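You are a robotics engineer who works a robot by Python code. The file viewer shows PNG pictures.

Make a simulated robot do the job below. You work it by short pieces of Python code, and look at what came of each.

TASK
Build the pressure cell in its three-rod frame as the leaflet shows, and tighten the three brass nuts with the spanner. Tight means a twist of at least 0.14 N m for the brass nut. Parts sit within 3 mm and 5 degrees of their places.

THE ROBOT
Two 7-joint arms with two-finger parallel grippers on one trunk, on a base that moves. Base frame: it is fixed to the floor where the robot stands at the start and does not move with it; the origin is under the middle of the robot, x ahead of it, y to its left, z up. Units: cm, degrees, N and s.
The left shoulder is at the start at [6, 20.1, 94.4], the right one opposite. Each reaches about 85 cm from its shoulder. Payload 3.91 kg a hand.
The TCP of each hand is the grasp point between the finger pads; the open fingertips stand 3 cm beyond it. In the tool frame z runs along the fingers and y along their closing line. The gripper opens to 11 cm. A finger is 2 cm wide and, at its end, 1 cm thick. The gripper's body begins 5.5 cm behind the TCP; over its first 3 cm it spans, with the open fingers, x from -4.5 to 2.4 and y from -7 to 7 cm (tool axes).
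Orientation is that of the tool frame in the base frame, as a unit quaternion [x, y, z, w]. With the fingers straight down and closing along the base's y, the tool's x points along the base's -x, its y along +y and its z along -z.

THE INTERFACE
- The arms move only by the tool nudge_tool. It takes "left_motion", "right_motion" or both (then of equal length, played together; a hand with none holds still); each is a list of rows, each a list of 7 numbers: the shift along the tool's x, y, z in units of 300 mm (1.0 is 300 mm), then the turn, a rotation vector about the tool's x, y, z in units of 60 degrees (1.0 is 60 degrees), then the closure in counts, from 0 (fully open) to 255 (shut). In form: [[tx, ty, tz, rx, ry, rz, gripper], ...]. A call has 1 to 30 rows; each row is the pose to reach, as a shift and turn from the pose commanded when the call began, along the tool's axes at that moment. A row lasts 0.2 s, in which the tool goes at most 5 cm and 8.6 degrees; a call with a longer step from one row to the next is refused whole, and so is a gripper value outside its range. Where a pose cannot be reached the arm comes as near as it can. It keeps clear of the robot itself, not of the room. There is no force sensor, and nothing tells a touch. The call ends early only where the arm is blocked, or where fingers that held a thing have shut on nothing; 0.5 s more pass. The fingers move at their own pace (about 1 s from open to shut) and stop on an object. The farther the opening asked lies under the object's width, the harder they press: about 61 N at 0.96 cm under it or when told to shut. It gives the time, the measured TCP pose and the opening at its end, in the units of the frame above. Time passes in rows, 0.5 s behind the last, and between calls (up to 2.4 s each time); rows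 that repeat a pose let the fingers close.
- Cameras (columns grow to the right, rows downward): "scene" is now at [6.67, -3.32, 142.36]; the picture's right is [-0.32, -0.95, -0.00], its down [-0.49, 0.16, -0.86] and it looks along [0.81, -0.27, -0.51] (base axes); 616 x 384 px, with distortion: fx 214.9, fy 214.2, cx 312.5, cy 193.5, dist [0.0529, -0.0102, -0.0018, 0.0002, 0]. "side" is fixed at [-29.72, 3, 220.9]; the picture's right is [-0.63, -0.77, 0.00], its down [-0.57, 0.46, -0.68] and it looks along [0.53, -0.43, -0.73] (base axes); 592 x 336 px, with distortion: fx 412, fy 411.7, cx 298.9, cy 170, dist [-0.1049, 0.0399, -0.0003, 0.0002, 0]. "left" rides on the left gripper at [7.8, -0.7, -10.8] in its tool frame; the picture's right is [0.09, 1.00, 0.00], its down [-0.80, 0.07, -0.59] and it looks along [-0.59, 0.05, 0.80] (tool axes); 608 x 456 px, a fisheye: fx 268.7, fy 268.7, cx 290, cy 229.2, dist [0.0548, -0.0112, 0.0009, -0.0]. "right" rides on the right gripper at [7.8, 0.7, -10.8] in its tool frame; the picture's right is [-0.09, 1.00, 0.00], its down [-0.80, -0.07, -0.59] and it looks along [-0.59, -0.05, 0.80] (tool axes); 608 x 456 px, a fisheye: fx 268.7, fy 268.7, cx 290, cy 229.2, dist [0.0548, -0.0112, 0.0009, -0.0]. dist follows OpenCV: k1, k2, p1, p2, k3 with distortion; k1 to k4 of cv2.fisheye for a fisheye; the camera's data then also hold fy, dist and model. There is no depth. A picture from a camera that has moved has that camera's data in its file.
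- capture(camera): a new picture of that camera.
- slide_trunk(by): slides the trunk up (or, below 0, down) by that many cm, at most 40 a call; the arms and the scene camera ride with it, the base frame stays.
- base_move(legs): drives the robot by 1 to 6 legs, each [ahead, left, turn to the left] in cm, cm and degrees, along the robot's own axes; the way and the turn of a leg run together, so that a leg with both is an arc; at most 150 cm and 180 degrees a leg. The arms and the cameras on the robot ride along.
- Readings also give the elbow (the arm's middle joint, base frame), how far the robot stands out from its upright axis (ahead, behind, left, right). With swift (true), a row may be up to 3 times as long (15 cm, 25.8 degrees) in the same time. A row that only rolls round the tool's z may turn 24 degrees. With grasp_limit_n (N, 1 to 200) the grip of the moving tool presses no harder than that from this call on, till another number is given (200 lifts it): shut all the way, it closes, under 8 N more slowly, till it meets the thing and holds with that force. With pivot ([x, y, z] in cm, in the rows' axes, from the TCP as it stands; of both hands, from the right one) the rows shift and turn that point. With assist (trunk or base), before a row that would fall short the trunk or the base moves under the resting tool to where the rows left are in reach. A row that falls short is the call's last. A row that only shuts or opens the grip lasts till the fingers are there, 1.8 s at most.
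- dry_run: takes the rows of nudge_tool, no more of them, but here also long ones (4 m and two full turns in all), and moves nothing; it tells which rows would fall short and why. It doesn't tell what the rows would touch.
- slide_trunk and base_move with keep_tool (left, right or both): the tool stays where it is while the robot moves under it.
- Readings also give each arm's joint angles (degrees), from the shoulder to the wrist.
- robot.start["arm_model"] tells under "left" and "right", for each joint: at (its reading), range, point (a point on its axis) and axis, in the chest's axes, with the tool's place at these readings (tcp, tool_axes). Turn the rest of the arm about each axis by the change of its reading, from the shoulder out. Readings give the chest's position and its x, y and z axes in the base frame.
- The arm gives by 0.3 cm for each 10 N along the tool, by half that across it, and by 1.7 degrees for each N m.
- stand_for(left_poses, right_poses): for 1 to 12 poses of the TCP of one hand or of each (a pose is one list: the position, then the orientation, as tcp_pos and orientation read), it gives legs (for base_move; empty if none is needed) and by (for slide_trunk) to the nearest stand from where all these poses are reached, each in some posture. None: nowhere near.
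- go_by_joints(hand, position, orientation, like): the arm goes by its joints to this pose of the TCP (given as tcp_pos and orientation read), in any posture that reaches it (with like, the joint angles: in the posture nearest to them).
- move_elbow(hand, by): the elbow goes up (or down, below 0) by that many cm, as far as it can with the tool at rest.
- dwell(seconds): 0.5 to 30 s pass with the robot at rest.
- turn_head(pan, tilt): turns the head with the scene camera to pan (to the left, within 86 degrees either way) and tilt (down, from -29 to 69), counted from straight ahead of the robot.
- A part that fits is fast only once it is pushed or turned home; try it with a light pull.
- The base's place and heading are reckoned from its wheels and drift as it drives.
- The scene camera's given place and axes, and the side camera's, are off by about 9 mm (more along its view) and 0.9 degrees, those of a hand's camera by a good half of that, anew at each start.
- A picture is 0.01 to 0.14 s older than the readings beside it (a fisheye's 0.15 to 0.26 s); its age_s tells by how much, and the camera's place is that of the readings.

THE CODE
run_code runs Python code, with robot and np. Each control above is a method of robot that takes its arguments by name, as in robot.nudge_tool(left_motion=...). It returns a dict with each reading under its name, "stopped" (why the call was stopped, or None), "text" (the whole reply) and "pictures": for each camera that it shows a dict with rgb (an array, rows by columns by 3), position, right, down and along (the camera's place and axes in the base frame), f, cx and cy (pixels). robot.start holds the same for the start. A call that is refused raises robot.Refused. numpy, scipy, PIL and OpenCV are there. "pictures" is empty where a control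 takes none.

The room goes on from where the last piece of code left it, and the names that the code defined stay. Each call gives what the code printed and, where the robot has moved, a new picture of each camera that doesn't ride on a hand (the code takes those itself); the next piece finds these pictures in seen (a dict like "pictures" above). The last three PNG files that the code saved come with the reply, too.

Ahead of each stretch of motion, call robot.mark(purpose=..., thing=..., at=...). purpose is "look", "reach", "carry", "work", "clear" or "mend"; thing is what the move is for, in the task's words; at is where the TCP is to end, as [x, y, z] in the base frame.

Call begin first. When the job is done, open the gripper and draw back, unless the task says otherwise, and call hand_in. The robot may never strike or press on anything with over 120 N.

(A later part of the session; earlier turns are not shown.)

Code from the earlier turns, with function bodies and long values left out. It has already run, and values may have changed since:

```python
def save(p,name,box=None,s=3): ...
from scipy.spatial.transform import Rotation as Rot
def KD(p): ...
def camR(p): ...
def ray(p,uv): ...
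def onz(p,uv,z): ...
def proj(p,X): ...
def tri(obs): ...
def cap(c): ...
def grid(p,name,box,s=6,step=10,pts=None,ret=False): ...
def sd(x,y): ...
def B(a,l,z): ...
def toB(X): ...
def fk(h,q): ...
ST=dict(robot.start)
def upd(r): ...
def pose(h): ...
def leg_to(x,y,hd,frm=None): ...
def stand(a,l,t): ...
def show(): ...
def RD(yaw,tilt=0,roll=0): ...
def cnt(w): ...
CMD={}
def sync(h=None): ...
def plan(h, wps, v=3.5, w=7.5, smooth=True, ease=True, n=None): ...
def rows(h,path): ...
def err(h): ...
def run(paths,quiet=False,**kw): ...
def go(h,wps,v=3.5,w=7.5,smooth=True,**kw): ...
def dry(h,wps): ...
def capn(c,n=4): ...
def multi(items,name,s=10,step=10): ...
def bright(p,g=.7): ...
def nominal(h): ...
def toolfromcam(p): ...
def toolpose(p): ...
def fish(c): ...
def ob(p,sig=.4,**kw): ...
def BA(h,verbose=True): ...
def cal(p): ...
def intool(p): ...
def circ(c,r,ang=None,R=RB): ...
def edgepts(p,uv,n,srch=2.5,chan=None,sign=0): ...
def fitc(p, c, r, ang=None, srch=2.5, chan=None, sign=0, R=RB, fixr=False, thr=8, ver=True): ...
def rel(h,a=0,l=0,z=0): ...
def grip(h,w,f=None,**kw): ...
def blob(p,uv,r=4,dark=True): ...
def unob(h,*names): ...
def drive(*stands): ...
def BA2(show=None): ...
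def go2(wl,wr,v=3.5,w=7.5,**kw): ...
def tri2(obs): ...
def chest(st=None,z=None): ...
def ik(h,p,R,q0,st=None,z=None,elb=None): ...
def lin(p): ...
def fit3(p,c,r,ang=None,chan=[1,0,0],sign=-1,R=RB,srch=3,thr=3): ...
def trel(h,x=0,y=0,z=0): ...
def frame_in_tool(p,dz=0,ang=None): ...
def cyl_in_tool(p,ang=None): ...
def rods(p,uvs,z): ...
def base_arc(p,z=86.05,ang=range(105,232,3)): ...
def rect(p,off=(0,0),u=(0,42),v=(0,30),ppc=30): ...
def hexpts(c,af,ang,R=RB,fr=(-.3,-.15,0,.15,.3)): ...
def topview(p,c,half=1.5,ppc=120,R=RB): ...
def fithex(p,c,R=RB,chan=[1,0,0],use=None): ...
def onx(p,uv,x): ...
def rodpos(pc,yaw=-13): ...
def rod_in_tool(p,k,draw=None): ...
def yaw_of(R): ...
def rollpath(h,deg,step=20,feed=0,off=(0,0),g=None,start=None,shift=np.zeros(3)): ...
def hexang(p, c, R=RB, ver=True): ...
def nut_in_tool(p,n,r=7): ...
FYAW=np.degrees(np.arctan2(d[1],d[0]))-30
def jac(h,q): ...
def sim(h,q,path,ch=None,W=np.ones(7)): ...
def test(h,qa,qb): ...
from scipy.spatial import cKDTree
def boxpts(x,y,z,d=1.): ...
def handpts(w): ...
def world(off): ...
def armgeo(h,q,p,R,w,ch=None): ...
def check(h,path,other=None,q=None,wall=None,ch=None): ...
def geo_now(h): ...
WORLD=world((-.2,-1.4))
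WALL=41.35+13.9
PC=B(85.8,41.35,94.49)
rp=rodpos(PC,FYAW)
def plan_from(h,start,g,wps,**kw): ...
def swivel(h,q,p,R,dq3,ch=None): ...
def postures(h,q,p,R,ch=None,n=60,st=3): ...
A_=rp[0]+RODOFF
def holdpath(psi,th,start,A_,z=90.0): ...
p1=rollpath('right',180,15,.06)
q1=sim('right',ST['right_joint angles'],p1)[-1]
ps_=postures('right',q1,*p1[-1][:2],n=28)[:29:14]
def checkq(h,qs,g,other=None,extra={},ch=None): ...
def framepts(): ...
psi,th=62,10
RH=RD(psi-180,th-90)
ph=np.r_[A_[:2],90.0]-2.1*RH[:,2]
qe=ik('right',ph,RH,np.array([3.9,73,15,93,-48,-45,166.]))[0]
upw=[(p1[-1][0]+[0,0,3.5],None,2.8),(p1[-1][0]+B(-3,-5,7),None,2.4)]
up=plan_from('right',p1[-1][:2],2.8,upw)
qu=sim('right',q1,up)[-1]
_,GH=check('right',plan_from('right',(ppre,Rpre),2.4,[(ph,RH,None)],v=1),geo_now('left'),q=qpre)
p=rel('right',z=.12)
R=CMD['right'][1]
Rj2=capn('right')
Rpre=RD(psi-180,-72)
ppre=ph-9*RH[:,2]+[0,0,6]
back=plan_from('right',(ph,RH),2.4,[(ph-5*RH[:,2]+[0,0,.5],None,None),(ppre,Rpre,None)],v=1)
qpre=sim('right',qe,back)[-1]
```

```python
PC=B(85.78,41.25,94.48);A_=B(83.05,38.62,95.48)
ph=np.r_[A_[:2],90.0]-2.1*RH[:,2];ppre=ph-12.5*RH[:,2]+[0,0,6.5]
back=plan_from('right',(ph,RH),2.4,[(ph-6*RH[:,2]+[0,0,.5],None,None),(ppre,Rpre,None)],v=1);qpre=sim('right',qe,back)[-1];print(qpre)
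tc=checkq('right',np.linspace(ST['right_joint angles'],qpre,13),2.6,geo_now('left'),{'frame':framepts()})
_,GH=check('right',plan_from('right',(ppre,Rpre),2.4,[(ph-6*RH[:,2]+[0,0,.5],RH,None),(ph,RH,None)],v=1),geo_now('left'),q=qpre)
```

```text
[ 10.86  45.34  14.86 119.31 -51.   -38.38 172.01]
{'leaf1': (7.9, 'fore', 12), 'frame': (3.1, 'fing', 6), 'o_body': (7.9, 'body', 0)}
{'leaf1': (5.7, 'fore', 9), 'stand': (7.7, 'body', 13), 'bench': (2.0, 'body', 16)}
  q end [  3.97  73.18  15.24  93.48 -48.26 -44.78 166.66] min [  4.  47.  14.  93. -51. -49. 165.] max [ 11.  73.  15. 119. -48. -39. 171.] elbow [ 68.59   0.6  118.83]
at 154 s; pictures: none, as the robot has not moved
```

```python
cp,cR=chest()
for psi in (66,70):
  RH=RD(psi-180,-80);ph=np.r_[A_[:2],90.0]-2.1*RH[:,2];Rpre=RD(psi-180,-74);ppre=ph-12.5*RH[:,2]+[0,0,6.5]
  for e in (3,7):
    qpre=ik('right',ppre,Rpre,np.array([8,46,10,118,-45,-38,160.]),elb=e)[0];print(psi,e,qpre)
    tc=checkq('right',np.linspace(ST['right_joint angles'],qpre,13),2.6,geo_now('left'),{'frame':framepts()})
    _,GH=check('right',plan_from('right',(ppre,Rpre),2.4,[(ph-6*RH[:,2]+[0,0,.5],RH,None),(ph,RH,None)],v=1),geo_now('left'),q=qpre)
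```

```text
66 3 [ 12.9   47.58  15.65 117.46 -55.9  -40.01 172.  ]
{'leaf1': (6.8, 'fore', 12), 'frame': (2.9, 'fing', 6), 'o_body': (7.9, 'body', 0)}
{'leaf1': (4.2, 'fore', 9), 'stand': (7.0, 'body', 16), 'bench': (2.0, 'body', 16)}
  q end [  6.67  73.58  17.34  91.33 -57.67 -41.39 171.75] min [  7.  48.  16.  91. -63. -45. 171.] max [ 15.  74.  17. 115. -58. -38. 178.] elbow [ 68.77  -0.74 118.09]
66 7 [ 10.14  47.39  12.65 117.85 -54.54 -42.15 172.  ]
{'leaf1': (7.0, 'fore', 12), 'frame': (2.5, 'fing', 6), 'o_body': (7.9, 'body', 0)}
{'leaf1': (4.5, 'fore', 9), 'stand': (7.0, 'body', 16), 'bench': (2.0, 'body', 16)}
  q end [  4.97  73.11  15.06  91.33 -57.11 -42.93 173.22] min [  5.  48.  14.  91. -63. -47. 172.] max [ 13.  73.  15. 115. -57. -40. 180.] elbow [ 68.63   0.06 118.67]
70 3 [ 22.15  50.46  25.99 114.62 -63.42 -32.19 172.  ]
{'leaf1': (5.3, 'fore', 12), 'frame': (4.2, 'fing', 6), 'o_body': (7.9, 'body', 0)}
{'leaf1': (1.5, 'fore', 9), 'stand': (6.2, 'body', 15), 'bench': (2.0, 'body', 16)}
  q end [ 14.88  76.64  27.71  88.86 -71.19 -32.32 174.36] min [ 15.  52.  27.  89. -78. -35. 174.] max [ 26.  77.  29. 111. -71. -29. 185.] elbow [ 69.09  -4.55 114.85]
70 7 [ 18.91  49.68  22.18 115.06 -61.79 -35.04 172.  ]
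{'leaf1': (5.7, 'fore', 12), 'frame': (3.8, 'fing', 6), 'o_body': (7.9, 'body', 0)}
{'leaf1': (2.0, 'fore', 9), 'stand': (6.2, 'body', 15), 'bench': (2.0, 'body', 16)}
  q end [ 12.73  75.62  24.63  88.86 -70.07 -34.69 175.87] min [ 13.  50.  24.  89. -77. -38. 175.] max [ 23.  76.  25. 111. -70. -32. 186.] elbow [ 69.06  -3.59 115.82]
at 154 s; pictures: none, as the robot has not moved
```

```python
for psi in (45,52):
  RH=RD(psi-180,-80);ph=np.r_[A_[:2],90.0]-2.1*RH[:,2];Rpre=RD(psi-180,-74);ppre=ph-12.5*RH[:,2]+[0,0,6.5]
  for e in (2,7):
    qpre=ik('right',ppre,Rpre,np.array([8,46,10,118,-25,-38,160.]),elb=e)[0];print(psi,e,qpre)
    tc=checkq('right',np.linspace(ST['right_joint angles'],qpre,13),2.6,geo_now('left'),{'frame':framepts()})
    _,GH=check('right',plan_from('right',(ppre,Rpre),2.4,[(ph-6*RH[:,2]+[0,0,.5],RH,None),(ph,RH,None)],v=1),geo_now('left'),q=qpre)
```

```text
45 2 [-12.23  48.68   4.54 129.23 -10.56 -60.88 158.28]
{'frame': (4.5, 'fing', 4), 'o_fing': (3.4, 'body', 8), 'o_body': (1.4, 'cam', 8), 'o_fore': (6.4, 'fore', 3)}
{'o_body': (6.8, 'cam', 2), 'bench': (2.0, 'body', 16)}
  q end [-12.13  73.43   4.41  98.82 -15.25 -60.74 160.21] min [-12.  50.   4.  99. -16. -68. 158.] max [-10.  73.   4. 128. -11. -61. 160.] elbow [ 66.36   8.88 121.79]
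45 7 [-25.64  49.18 -10.19 129.23 -12.17 -63.04 170.45]
{'frame': (4.3, 'fing', 3), 'o_fing': (3.1, 'body', 8), 'o_body': (0.9, 'fore', 5), 'o_fore': (5.4, 'fore', 3), 'bench': (7.9, 'fing', 8)}
{'o_body': (6.8, 'cam', 2), 'bench': (2.0, 'body', 16)}
  q end [-22.62  73.75  -8.06  98.82 -12.37 -63.36 172.2 ] min [-25.  51. -10.  99. -13. -71. 170.] max [-22.  74.  -8. 128. -12. -63. 172.] elbow [ 63.64  13.85 123.56]
52 2 [-13.88  46.64  -5.64 126.47 -28.25 -57.14 170.85]
{'frame': (1.9, 'fing', 5), 'o_fing': (7.2, 'body', 7), 'o_body': (4.0, 'cam', 8), 'o_fore': (7.4, 'fore', 3)}
{'bench': (2.0, 'body', 16)}
  q end [-14.33  72.39  -2.6   97.38 -25.89 -59.06 171.03] min [-14.  48.  -6.  97. -28. -66. 169.] max [-12.  72.  -3. 126. -26. -58. 171.] elbow [ 65.74   9.67 122.74]
52 7 [-16.75  47.28  -8.36 126.64 -27.4  -58.68 172.  ]
{'frame': (2.1, 'fing', 5), 'o_fing': (6.8, 'body', 7), 'o_body': (3.7, 'cam', 8), 'o_fore': (7.1, 'fore', 3), 'bench': (7.8, 'fing', 8)}
{'bench': (2.0, 'body', 16)}
  q end [-16.17  72.5   -4.85  97.38 -25.38 -59.88 173.02] min [-16.  48.  -8.  97. -28. -67. 171.] max [-14.  73.  -5. 126. -25. -59. 173.] elbow [ 65.31  10.57 123.02]
at 154 s; pictures: none, as the robot has not moved
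```

```python
psi=54
RH=RD(psi-180,-80);ph=np.r_[A_[:2],90.0]-2.1*RH[:,2];Rpre=RD(psi-180,-74);ppre=ph-12.5*RH[:,2]+[0,0,6.5]
qpre=ik('right',ppre,Rpre,np.array([8,46,10,118,-25,-38,160.]),elb=-4.5)[0];print(qpre)
tc=checkq('right',np.linspace(ST['right_joint angles'],qpre,25),2.6,geo_now('left'),{'frame':framepts()})
_,GH=check('right',plan_from('right',(ppre,Rpre),2.4,[(ph-6*RH[:,2]+[0,0,.5],RH,None),(ph,RH,None)],v=1),geo_now('left'),q=qpre)
```

```text
[  3.05  46.76  11.5  125.33 -30.38 -49.51 160.05]
{'frame': (2.1, 'fing', 11), 'o_body': (5.2, 'cam', 16)}
{'bench': (2.0, 'body', 16)}
  q end [ -1.45  73.13  12.09  96.77 -32.06 -51.83 159.52] min [ -1.  48.  11.  97. -34. -58. 158.] max [  3.  73.  12. 124. -30. -50. 160.] elbow [ 68.1    3.43 119.9 ]
at 154 s; pictures: none, as the robot has not moved
```

```python
ppre=ph-13*RH[:,2]+[0,0,7.5]
qpre=ik('right',ppre,Rpre,qpre,elb=-4.5)[0];print(qpre)
tc=checkq('right',np.linspace(ST['right_joint angles'],qpre,25),2.6,geo_now('left'),{'frame':framepts()})
r=upd(robot.go_by_joints(hand='right',position=ppre.tolist(),orientation=Rot.from_matrix(Rpre).as_quat().tolist(),like=qpre.tolist()))
CMD['right']=(ppre,Rpre);print(err('right'),err('left'));show()
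Rk2=capn('right');c=cal(Rk2)
multi([(Rk2,(150,60,430,270),proj(c,np.vstack([np.r_[A_[:2],z] for z in np.arange(86,96.1,1)]+[circ(PC,5)])))],'b.png',5)
```

```text
[  1.66  44.11  10.17 126.52 -30.79 -49.04 162.18]
{'frame': (2.6, 'fing', 11), 'o_body': (5.0, 'cam', 16)}
(array([0.04, 0.02, 0.17]), array([-0.01,  0.03,  0.15])) (array([-0.02,  0.01,  0.05]), array([-0.11, -0.31, -0.01]))
base [26.2  18.36] 11.0 chest z 110.22 t 158.4
left tcp [ 59.98  38.01 105.05] w 1.26 x [-0.985, -0.173, -0.005] z [0.005, -0.002, -1.0] elb [ 34.18  36.88 143.39] q [-70.3, 28.3, -61.0, 114.6, 6.1, 54.9, 6.9]
right tcp [ 74.35  26.61 100.29] w 2.67 x [0.162, 0.224, 0.961] z [0.563, 0.779, -0.276] elb [ 60.55  -5.57 132.29] q [4.8, 43.7, 13.4, 126.9, -30.5, -47.7, 160.0]
at 158 s; pictures: scene, side, b.png
```

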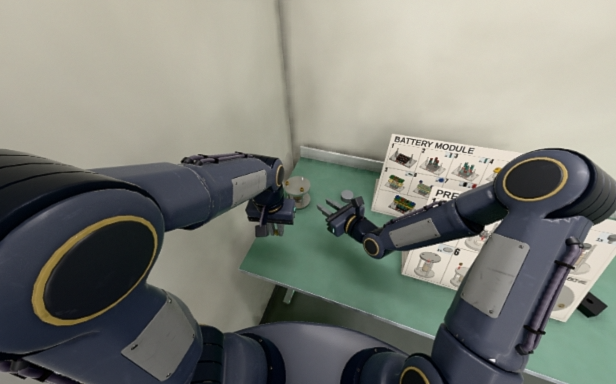

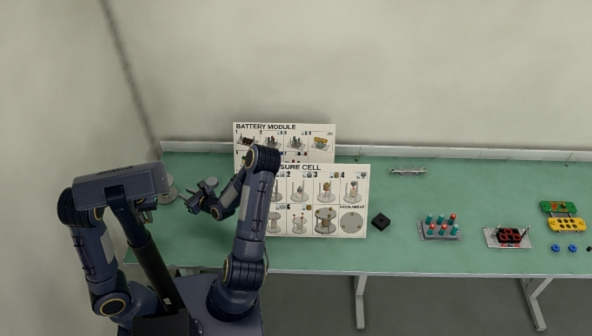

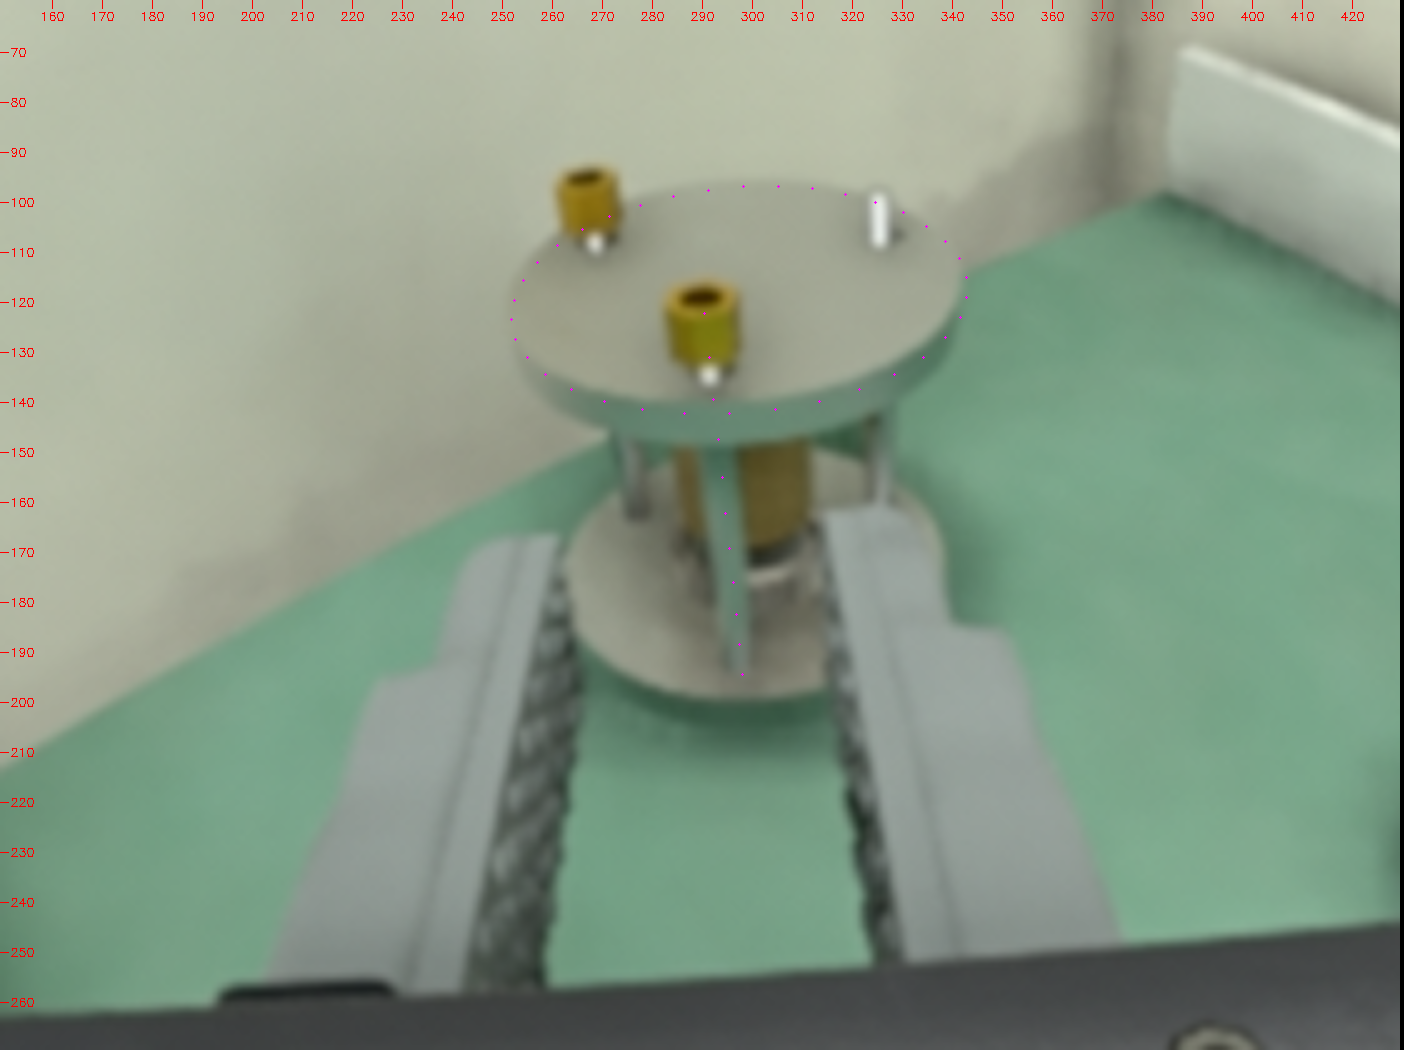

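```python
wr=[(ph-6*RH[:,2]+[0,0,.5],RH,None),(ph-2*RH[:,2],RH,None),(ph,RH,None)]
check('right',plan('right',wr,1),geo_now('left'))
go('right',wr,v=1.8)
Rl2=capn('right');c=cal(Rl2);pc=fit3(c,PC,5.0,srch=4,sign=0);print(toB(pc))
t,R=toolpose(Rl2);print((np.r_[A_[:2],90]-t)@R)
multi([(Rl2,(150,0,430,270),proj(c,np.vstack([np.r_[A_[:2],z] for z in np.arange(86,96.1,1)]+[circ(PC,5)])))],'b.png',4)
```

```text
{'bench': (2.0, 'body', 18)}
  q end [ -0.56  73.15  13.29  96.88 -32.12 -51.23 158.45] min [ -1.  46.  12.  97. -34. -57. 157.] max [  4.  73.  13. 126. -30. -49. 159.] elbow [ 68.2    2.97 119.6 ]
right at [81.91 37.14 90.4 ] err [0.07 0.19 0.04] [-0.21  0.08  0.17] w 2.67 elb [ 68.66   0.66 117.92] q [4.9, 74.2, 19.8, 97.3, -32.7, -48.1, 152.1]
[86.03 41.52 94.56]
[-0.09  0.07  1.92]
at 161 s; pictures: scene, side, b.png
```

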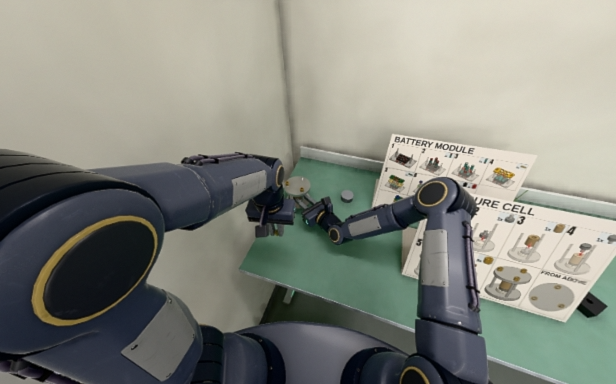

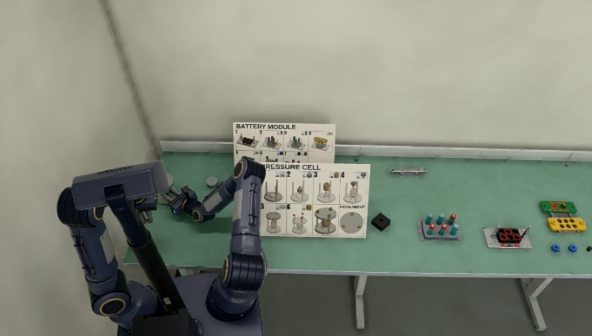

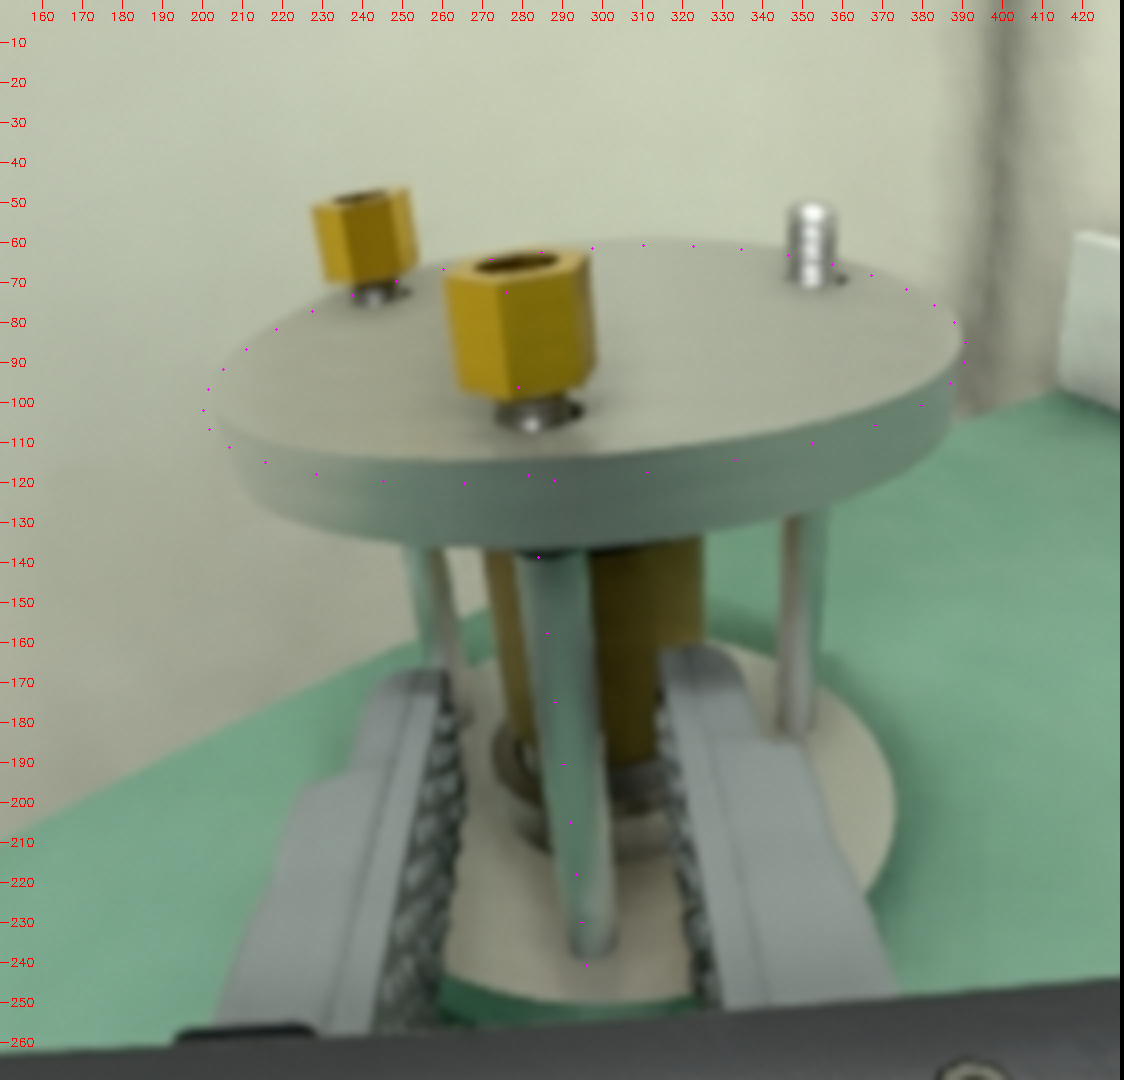

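```python
p=trel('right',0,.17,.15);R=CMD['right'][1]
run({'right':[(p,R,1.8),(p,R,0)]},grasp_limit_n=55)
Rm2=capn('right')
robot.mark(purpose='carry',thing='third brass nut',at=(rp[2]+[0,0,2.9]).tolist())
C_=rodpos(PC,FYAW)[2]
wl=[(B(76,39,107),RD(85),None),(C_+B(-2,0,8.5),RD(150),None),(C_+[0,0,6.5],RD(160),None)]
check('left',plan('left',wl),geo_now('right'));dry('left',wl+[(C_+[0,0,2.4],None,None)])
go('left',wl,v=3,w=8,grasp_limit_n=10)
Lf2=capn('left');RODOFF=np.zeros(3);v=rod_in_tool(Lf2,2)
multi([(bright(Lf2,.9),(190,110,400,280),Lf2['pts'])],'b.png',6)
multi([(Rm2,(180,20,410,270))],'a.png',3)
```

```text
right at [82.1  36.9  90.39] err [ 0.05 -0.07  0.05] [-0.16  0.14  0.25] w 0.76 elb [ 68.84   0.69 117.74] q [5.1, 74.3, 19.8, 96.9, -33.1, -47.8, 152.4]
{'o_cam': (5.0, 'fing', 8)}
  q end [-28.13  78.01 -72.67  31.99  48.99  90.44 146.44] min [-69.  30. -73.  32.   8.  56.   9.] max [-28.  78. -61. 112.  49.  90. 146.] elbow [ 59.13  32.91 122.23]
every row is in reach
left at [ 89.39  40.49 102.04] err [-0.06  0.26  0.06] [-0.11 -0.02  0.12] w 1.26 elb [ 58.78  33.28 122.65] q [-28.5, 77.5, -71.5, 32.7, 47.8, 89.9, 146.6]
plate [85.62 41.48 94.44] tcp [ 89.39  40.48 102.02] rod in tool [-0.093, 0.053, 6.583]
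at 167 s; pictures: scene, side, b.png, a.png
```

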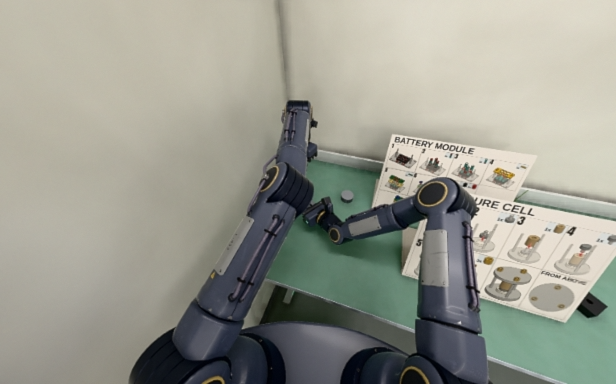

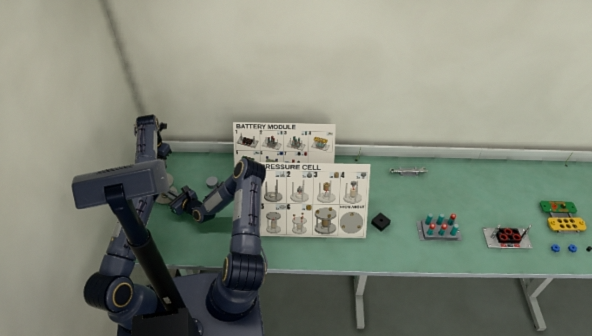

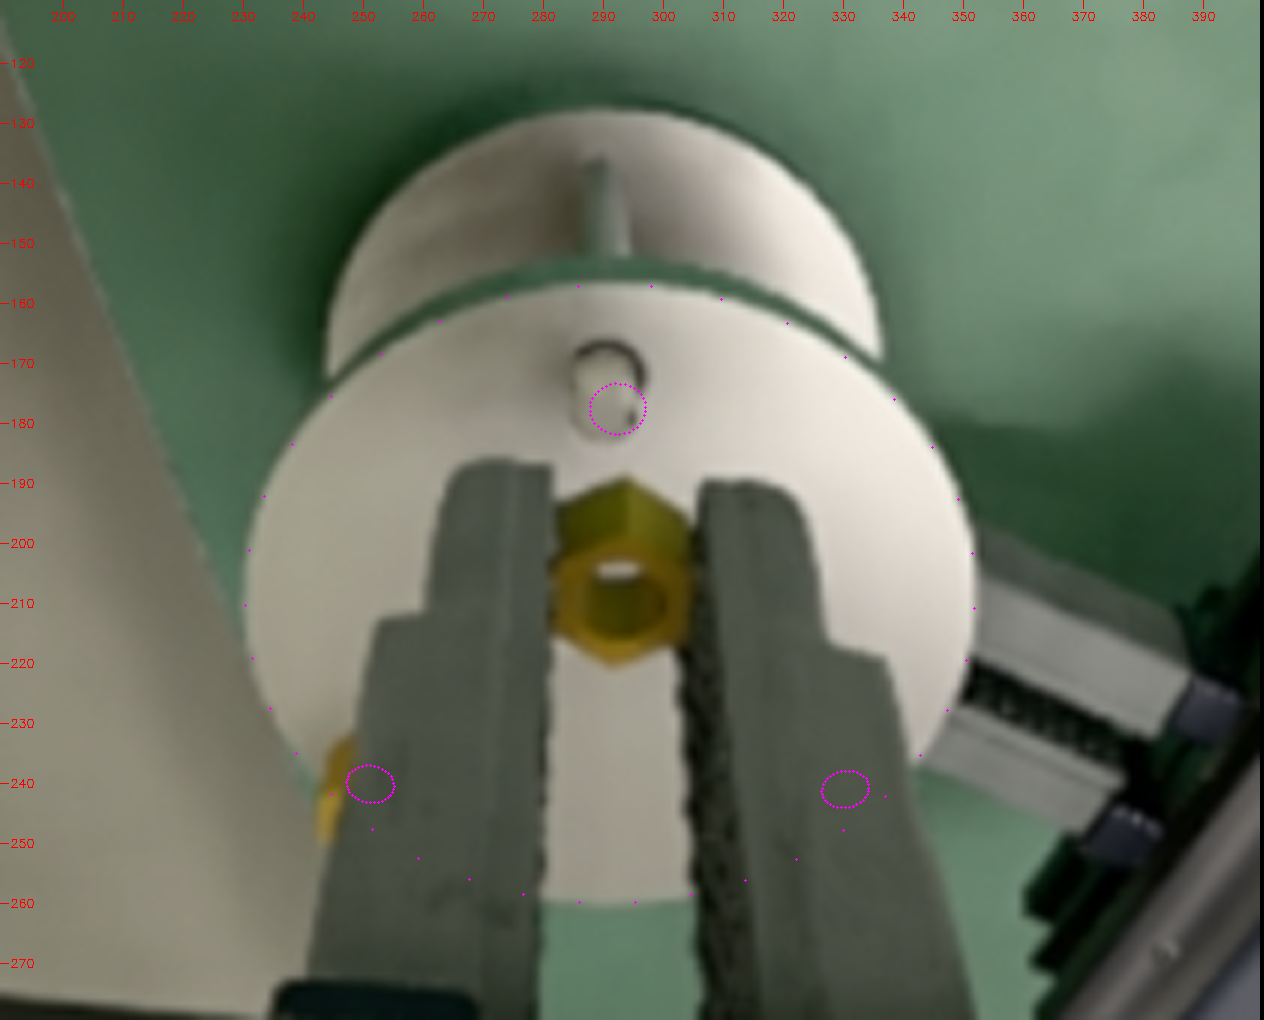

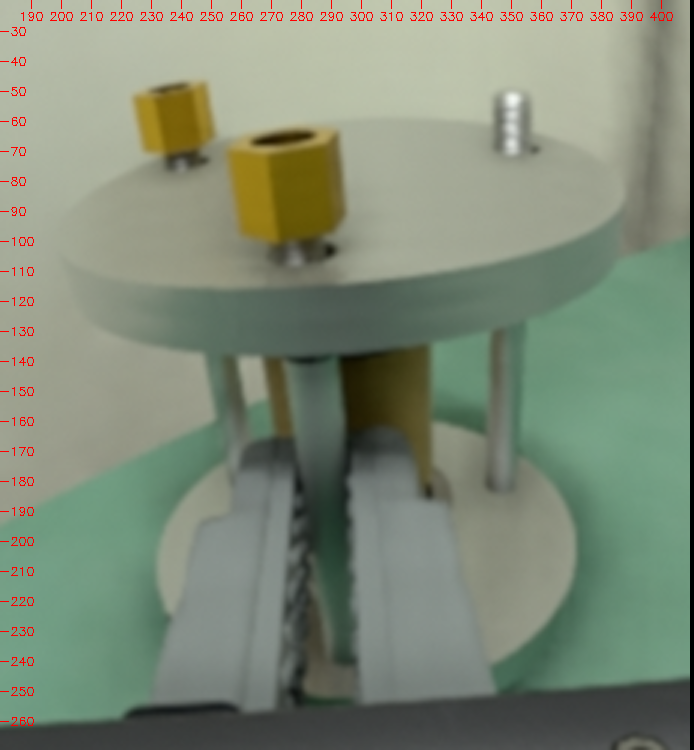

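```python
c=cal(Lf2);PC=fit3(c,PC,5.0,srch=5);RODOFF=onz(c,(290.5,178),PC[2]+1)-rodpos(PC,FYAW)[2];v=rod_in_tool(Lf2,2)
nl=onz(intool(Lf2),(292.3,209.6),2.25);print(nl,ST['right_width'])
go('left',[(trel('left',v[0]-nl[0],v[1]-nl[1],1.5),None,None),(trel('left',v[0]-nl[0],v[1]-nl[1],v[2]-3.75),None,None)],v=1)
Lg2=capn('left');v=rod_in_tool(Lg2,2);Rn2=capn('right')
multi([(bright(Lg2,.9),(250,160,340,240),Lg2['pts']),(Rn2,(310,5,400,85))],'b.png',9)
```

```text
plate [85.61 41.48 94.44] tcp [ 89.39  40.48 102.02] rod in tool [-0.129, -0.085, 6.584]
[-0.06 -0.01  2.25] 0.76
left at [89.43 40.49 99.07] err [ 0.02  0.17 -0.08] [-0.11 -0.02  0.12] w 1.26 elb [ 58.83  32.45 121.83] q [-28.8, 79.1, -70.5, 35.9, 48.0, 86.1, 145.3]
plate [85.69 41.37 94.18] tcp [89.41 40.55 99.09] rod in tool [-0.014, 0.069, 3.91]
at 169 s; pictures: scene, side, b.png
```

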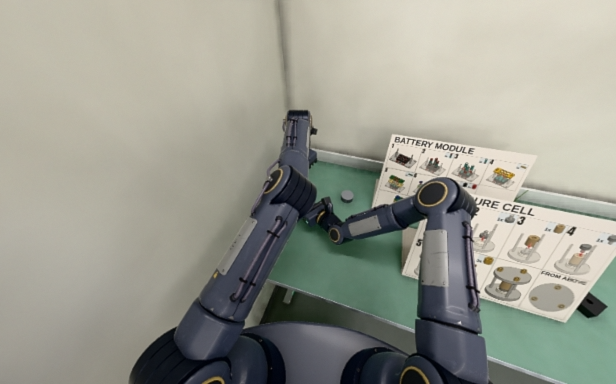

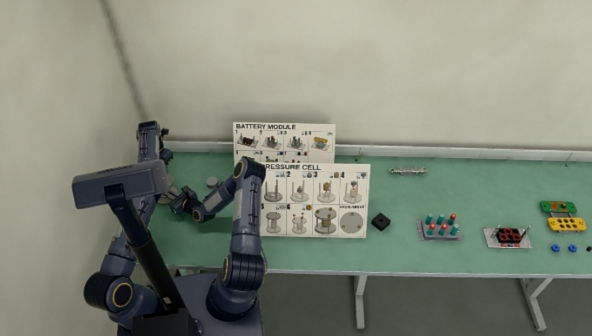

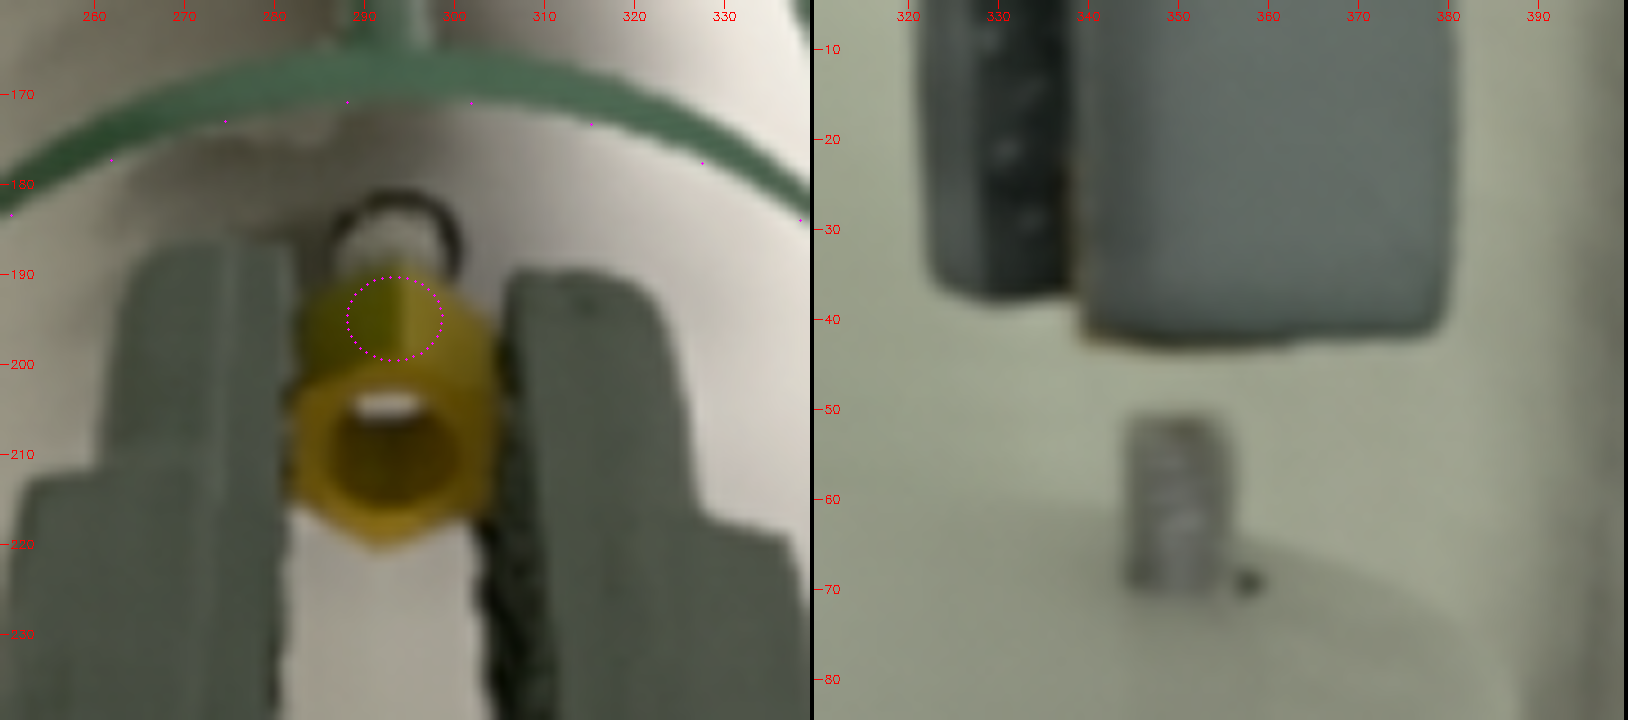

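```python
go('left',[(trel('left',.02,.06,.3),None,None),(trel('left',.02,.06,1.05),None,None)],v=.25)
Lh2=capn('left');v=rod_in_tool(Lh2,2);Ro2=capn('right')
multi([(bright(Lh2,.9),(250,160,340,240),Lh2['pts']),(Ro2,(310,5,400,85))],'b.png',9)
```

```text
left at [89.35 40.45 98.27] err [-0.06  0.19  0.17] [-0.13  0.09  0.12] w 1.27 elb [ 59.03  32.05 120.68] q [-29.1, 80.3, -72.4, 36.6, 50.1, 85.8, 144.7]
plate [85.66 41.25 94.4 ] tcp [89.3  40.41 98.22] rod in tool [0.055, 0.018, 2.817]
at 170 s; pictures: scene, side, b.png
```

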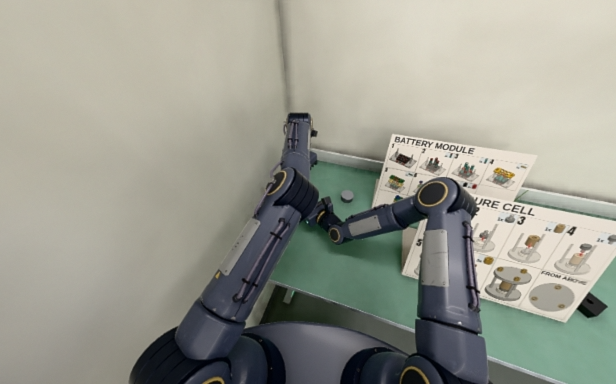

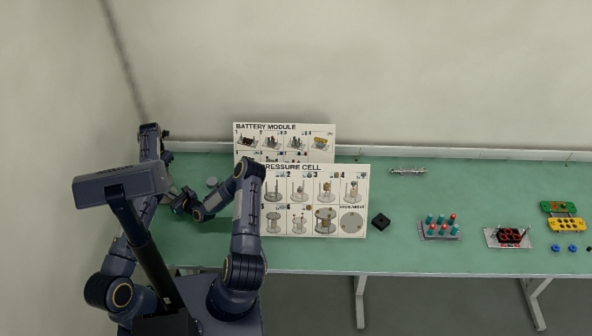

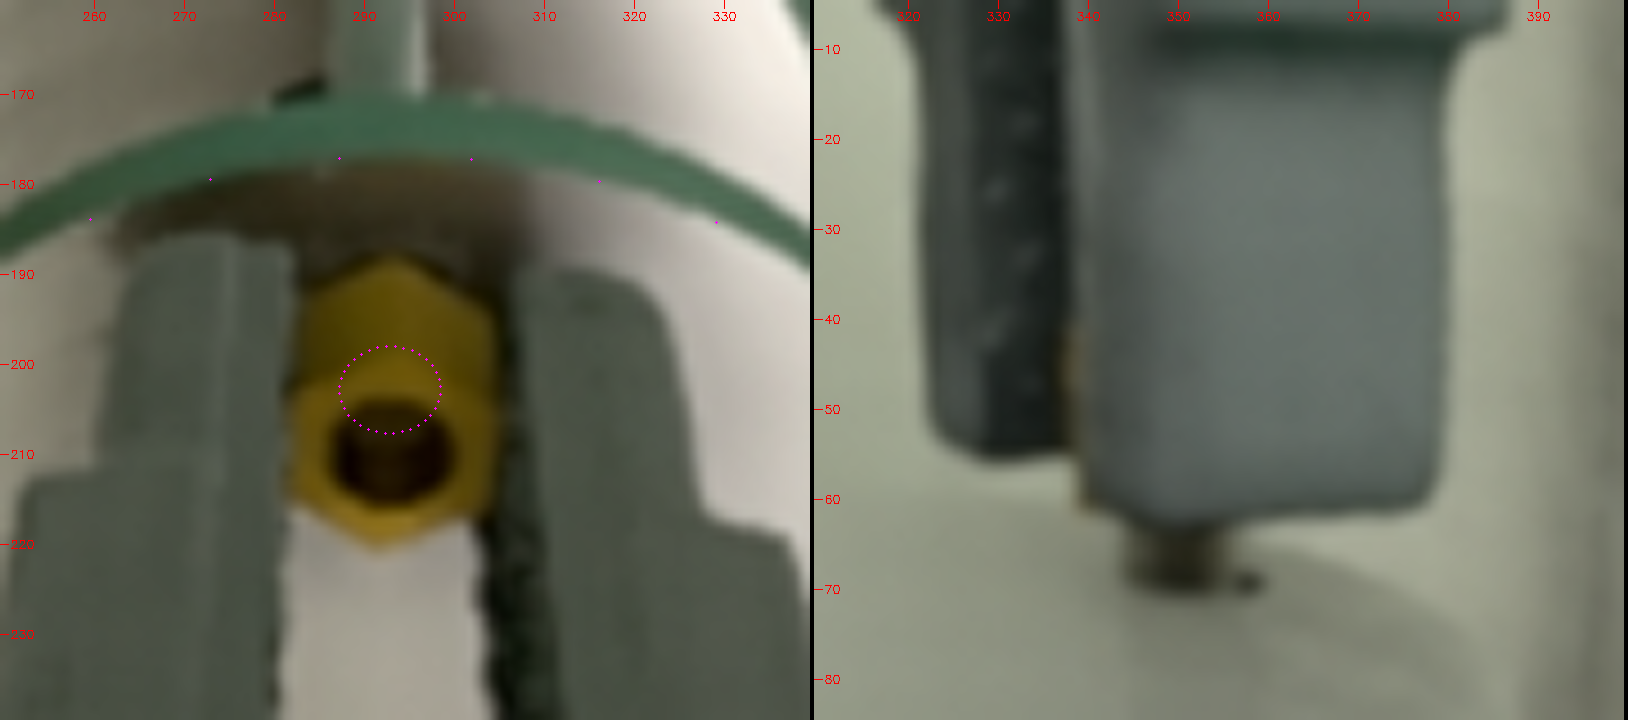

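```python
robot.mark(purpose='work',thing='third brass nut',at=(CMD['left'][0]-[0,0,.4]).tolist())
pa=rollpath('left',240,16,.03,(-.04,0));check('left',pa,geo_now('right'))
run({'left':pa})
Li2=capn('left');Rp2=capn('right')
grip('left',2.5)
Lj2=capn('left');v=rod_in_tool(Lj2,2);Rq2=capn('right')
multi([(bright(Li2,.9),(265,170,325,240)),(bright(Lj2,.9),(255,170,335,240)),(Rq2,(310,15,400,85))],'b.png',8)
multi([(Rm2,(190,20,400,150)),(Rq2,(190,20,400,150))],'a.png',4)
```

```text
{'o_fing': (5.1, 'fing', 12), 'o_cam': (5.9, 'cam', 7), 'wall': (4.4, 'cam', 14)}
  q end [-24.04  73.36 -43.57  36.45  21.77  80.   -87.9 ] min [-29.  73. -71.  36.  22.  80. -88.] max [-24.  80. -44.  37.  49.  85. 129.] elbow [ 58.93  36.09 123.98]
left at [89.45 40.41 98.21] err [0.08 0.1  0.14] [-0.37 -0.36 -0.13] w 1.27 elb [ 58.3   36.06 124.58] q [-24.5, 72.5, -42.8, 37.6, 21.3, 79.1, -87.9]
left at [89.41 40.45 98.02] err [ 0.05  0.14 -0.05] [0.   0.   0.02] w 2.45 elb [ 58.78  36.58 124.24] q [-24.5, 72.7, -42.9, 37.5, 21.1, 79.3, -87.7]
plate [85.84 41.15 94.4 ] tcp [89.39 40.46 98.05] rod in tool [-0.211, 0.098, 2.65]
at 175 s; pictures: scene, side, b.png, a.png
```

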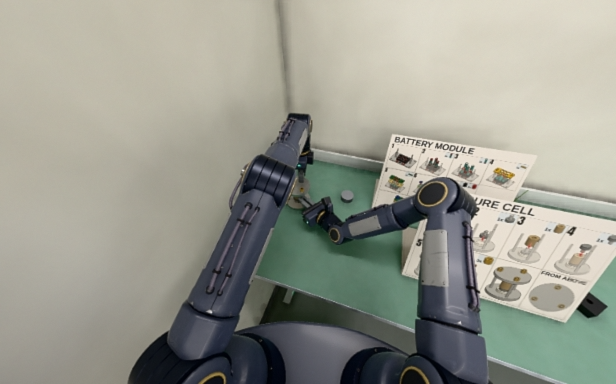

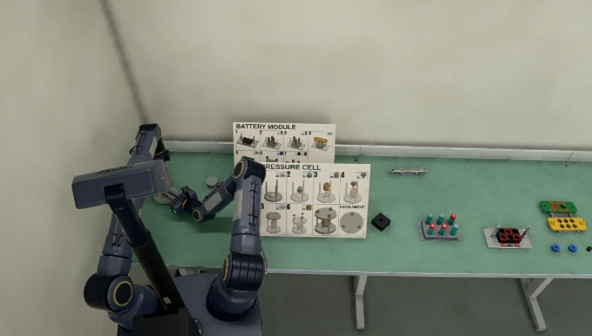

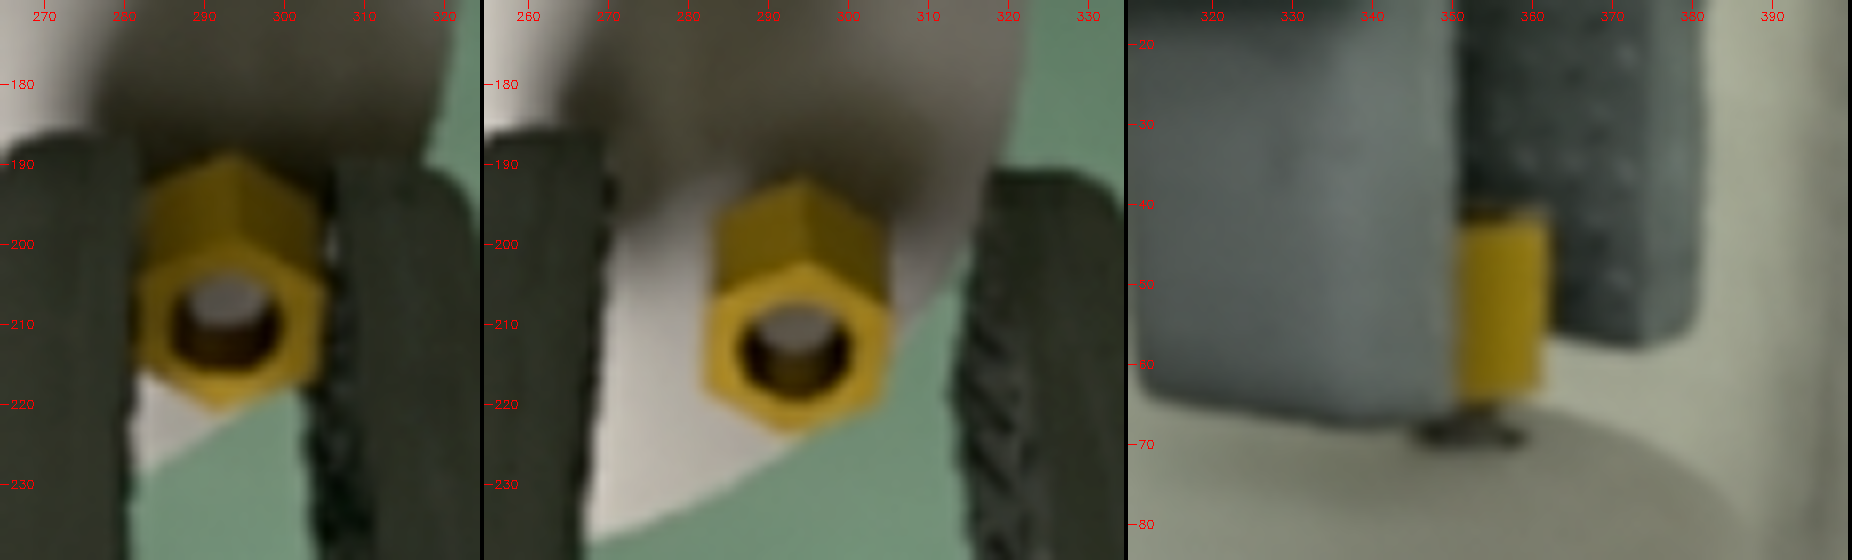

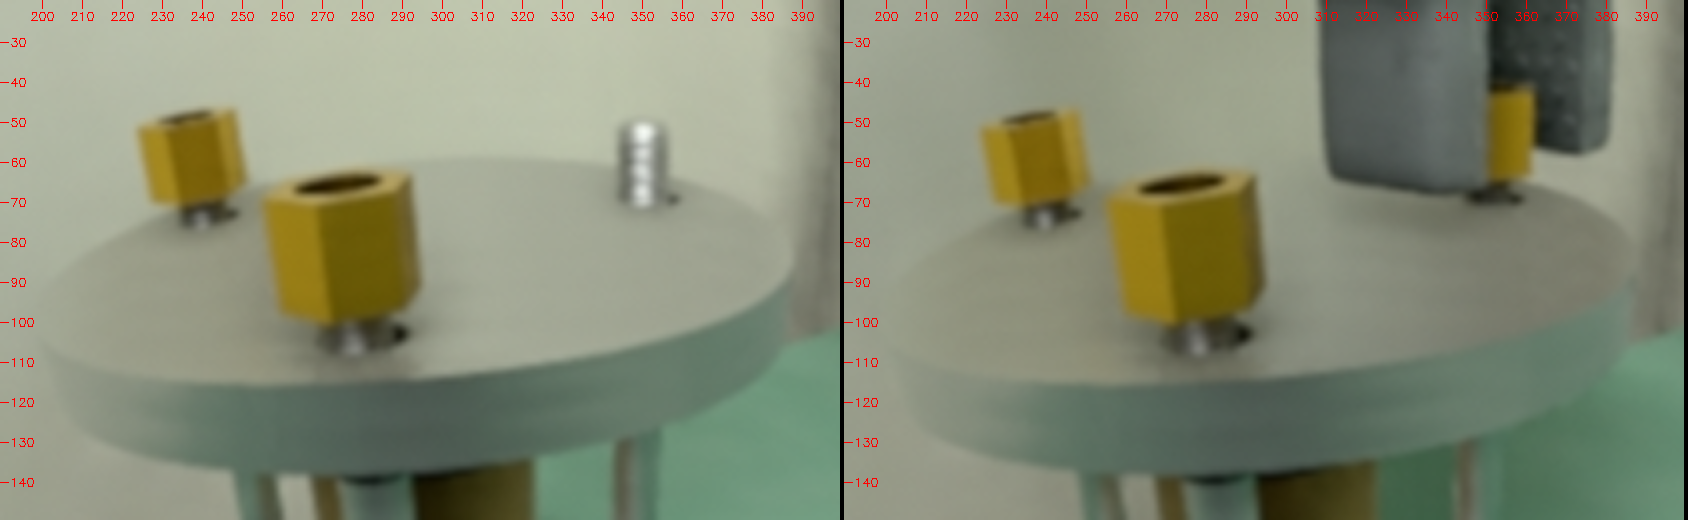

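```python
def nutvis(p,z=2.2):
    it=intool(p);im=p['rgb'].astype(float);m=(im[...,0]>1.9*im[...,2]+8)&(im[...,0]>1.05*im[...,1]);sub=np.zeros_like(m);sub[180:235,272:314]=1;m&=sub
    yy,xx=np.nonzero(m);u=(np.percentile(xx,1)+np.percentile(xx,99))/2;return u,yy.min(),yy.max()
def back_and_grip(deg,f,up=0,shift=np.zeros(3)):
    pa=rollpath('left',-deg,22,-up,g=2.5,shift=shift);pa.append((pa[-1][0],pa[-1][1],2.5));run({'left':pa},quiet=True)
    p=capn('left',2);print('nut px',nutvis(p));grip('left',0,f);return p
def stroke(deg,feed,step=16):
    run({'left':rollpath('left',deg,step,feed)})
def side(box,ps,name='a.png',s=7): multi([(p,box) for p in ps],name,s)
BX={2:(320,25,385,85),0:(240,50,315,120),1:(205,30,270,90)}
p0=back_and_grip(240,5)
stroke(240,.14)
Lk2=capn('left')
grip('left',2.5)
Ll2=capn('left');Rr2=capn('right')
side(BX[2],[Rq2,Rr2],s=10);multi([(bright(p,.9),(255,170,335,240)) for p in(p0,Lk2,Ll2)],'b.png',7)
```

```text
nut px (np.float64(294.0), np.int64(187), np.int64(219))
left at [89.42 40.4  98.04] err [ 0.05  0.09 -0.03] [-0.11 -0.02  0.27] w 1.27 elb [ 59.19  32.05 121.43] q [-29.3, 80.1, -71.7, 37.2, 49.6, 85.2, 144.7]
left at [89.33 40.55 98.  ] err [-0.04  0.24  0.07] [-0.26 -0.39 -0.29] w 1.27 elb [ 58.29  36.16 124.46] q [-24.4, 72.6, -42.5, 37.6, 21.0, 79.0, -88.1]
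left at [89.42 40.55 98.05] err [0.06 0.24 0.12] [-0.33 -0.25  0.12] w 2.45 elb [ 58.29  36.68 124.78] q [-24.4, 72.4, -42.5, 38.0, 21.0, 78.9, -87.8]
at 183 s; pictures: scene, side, a.png, b.png
```

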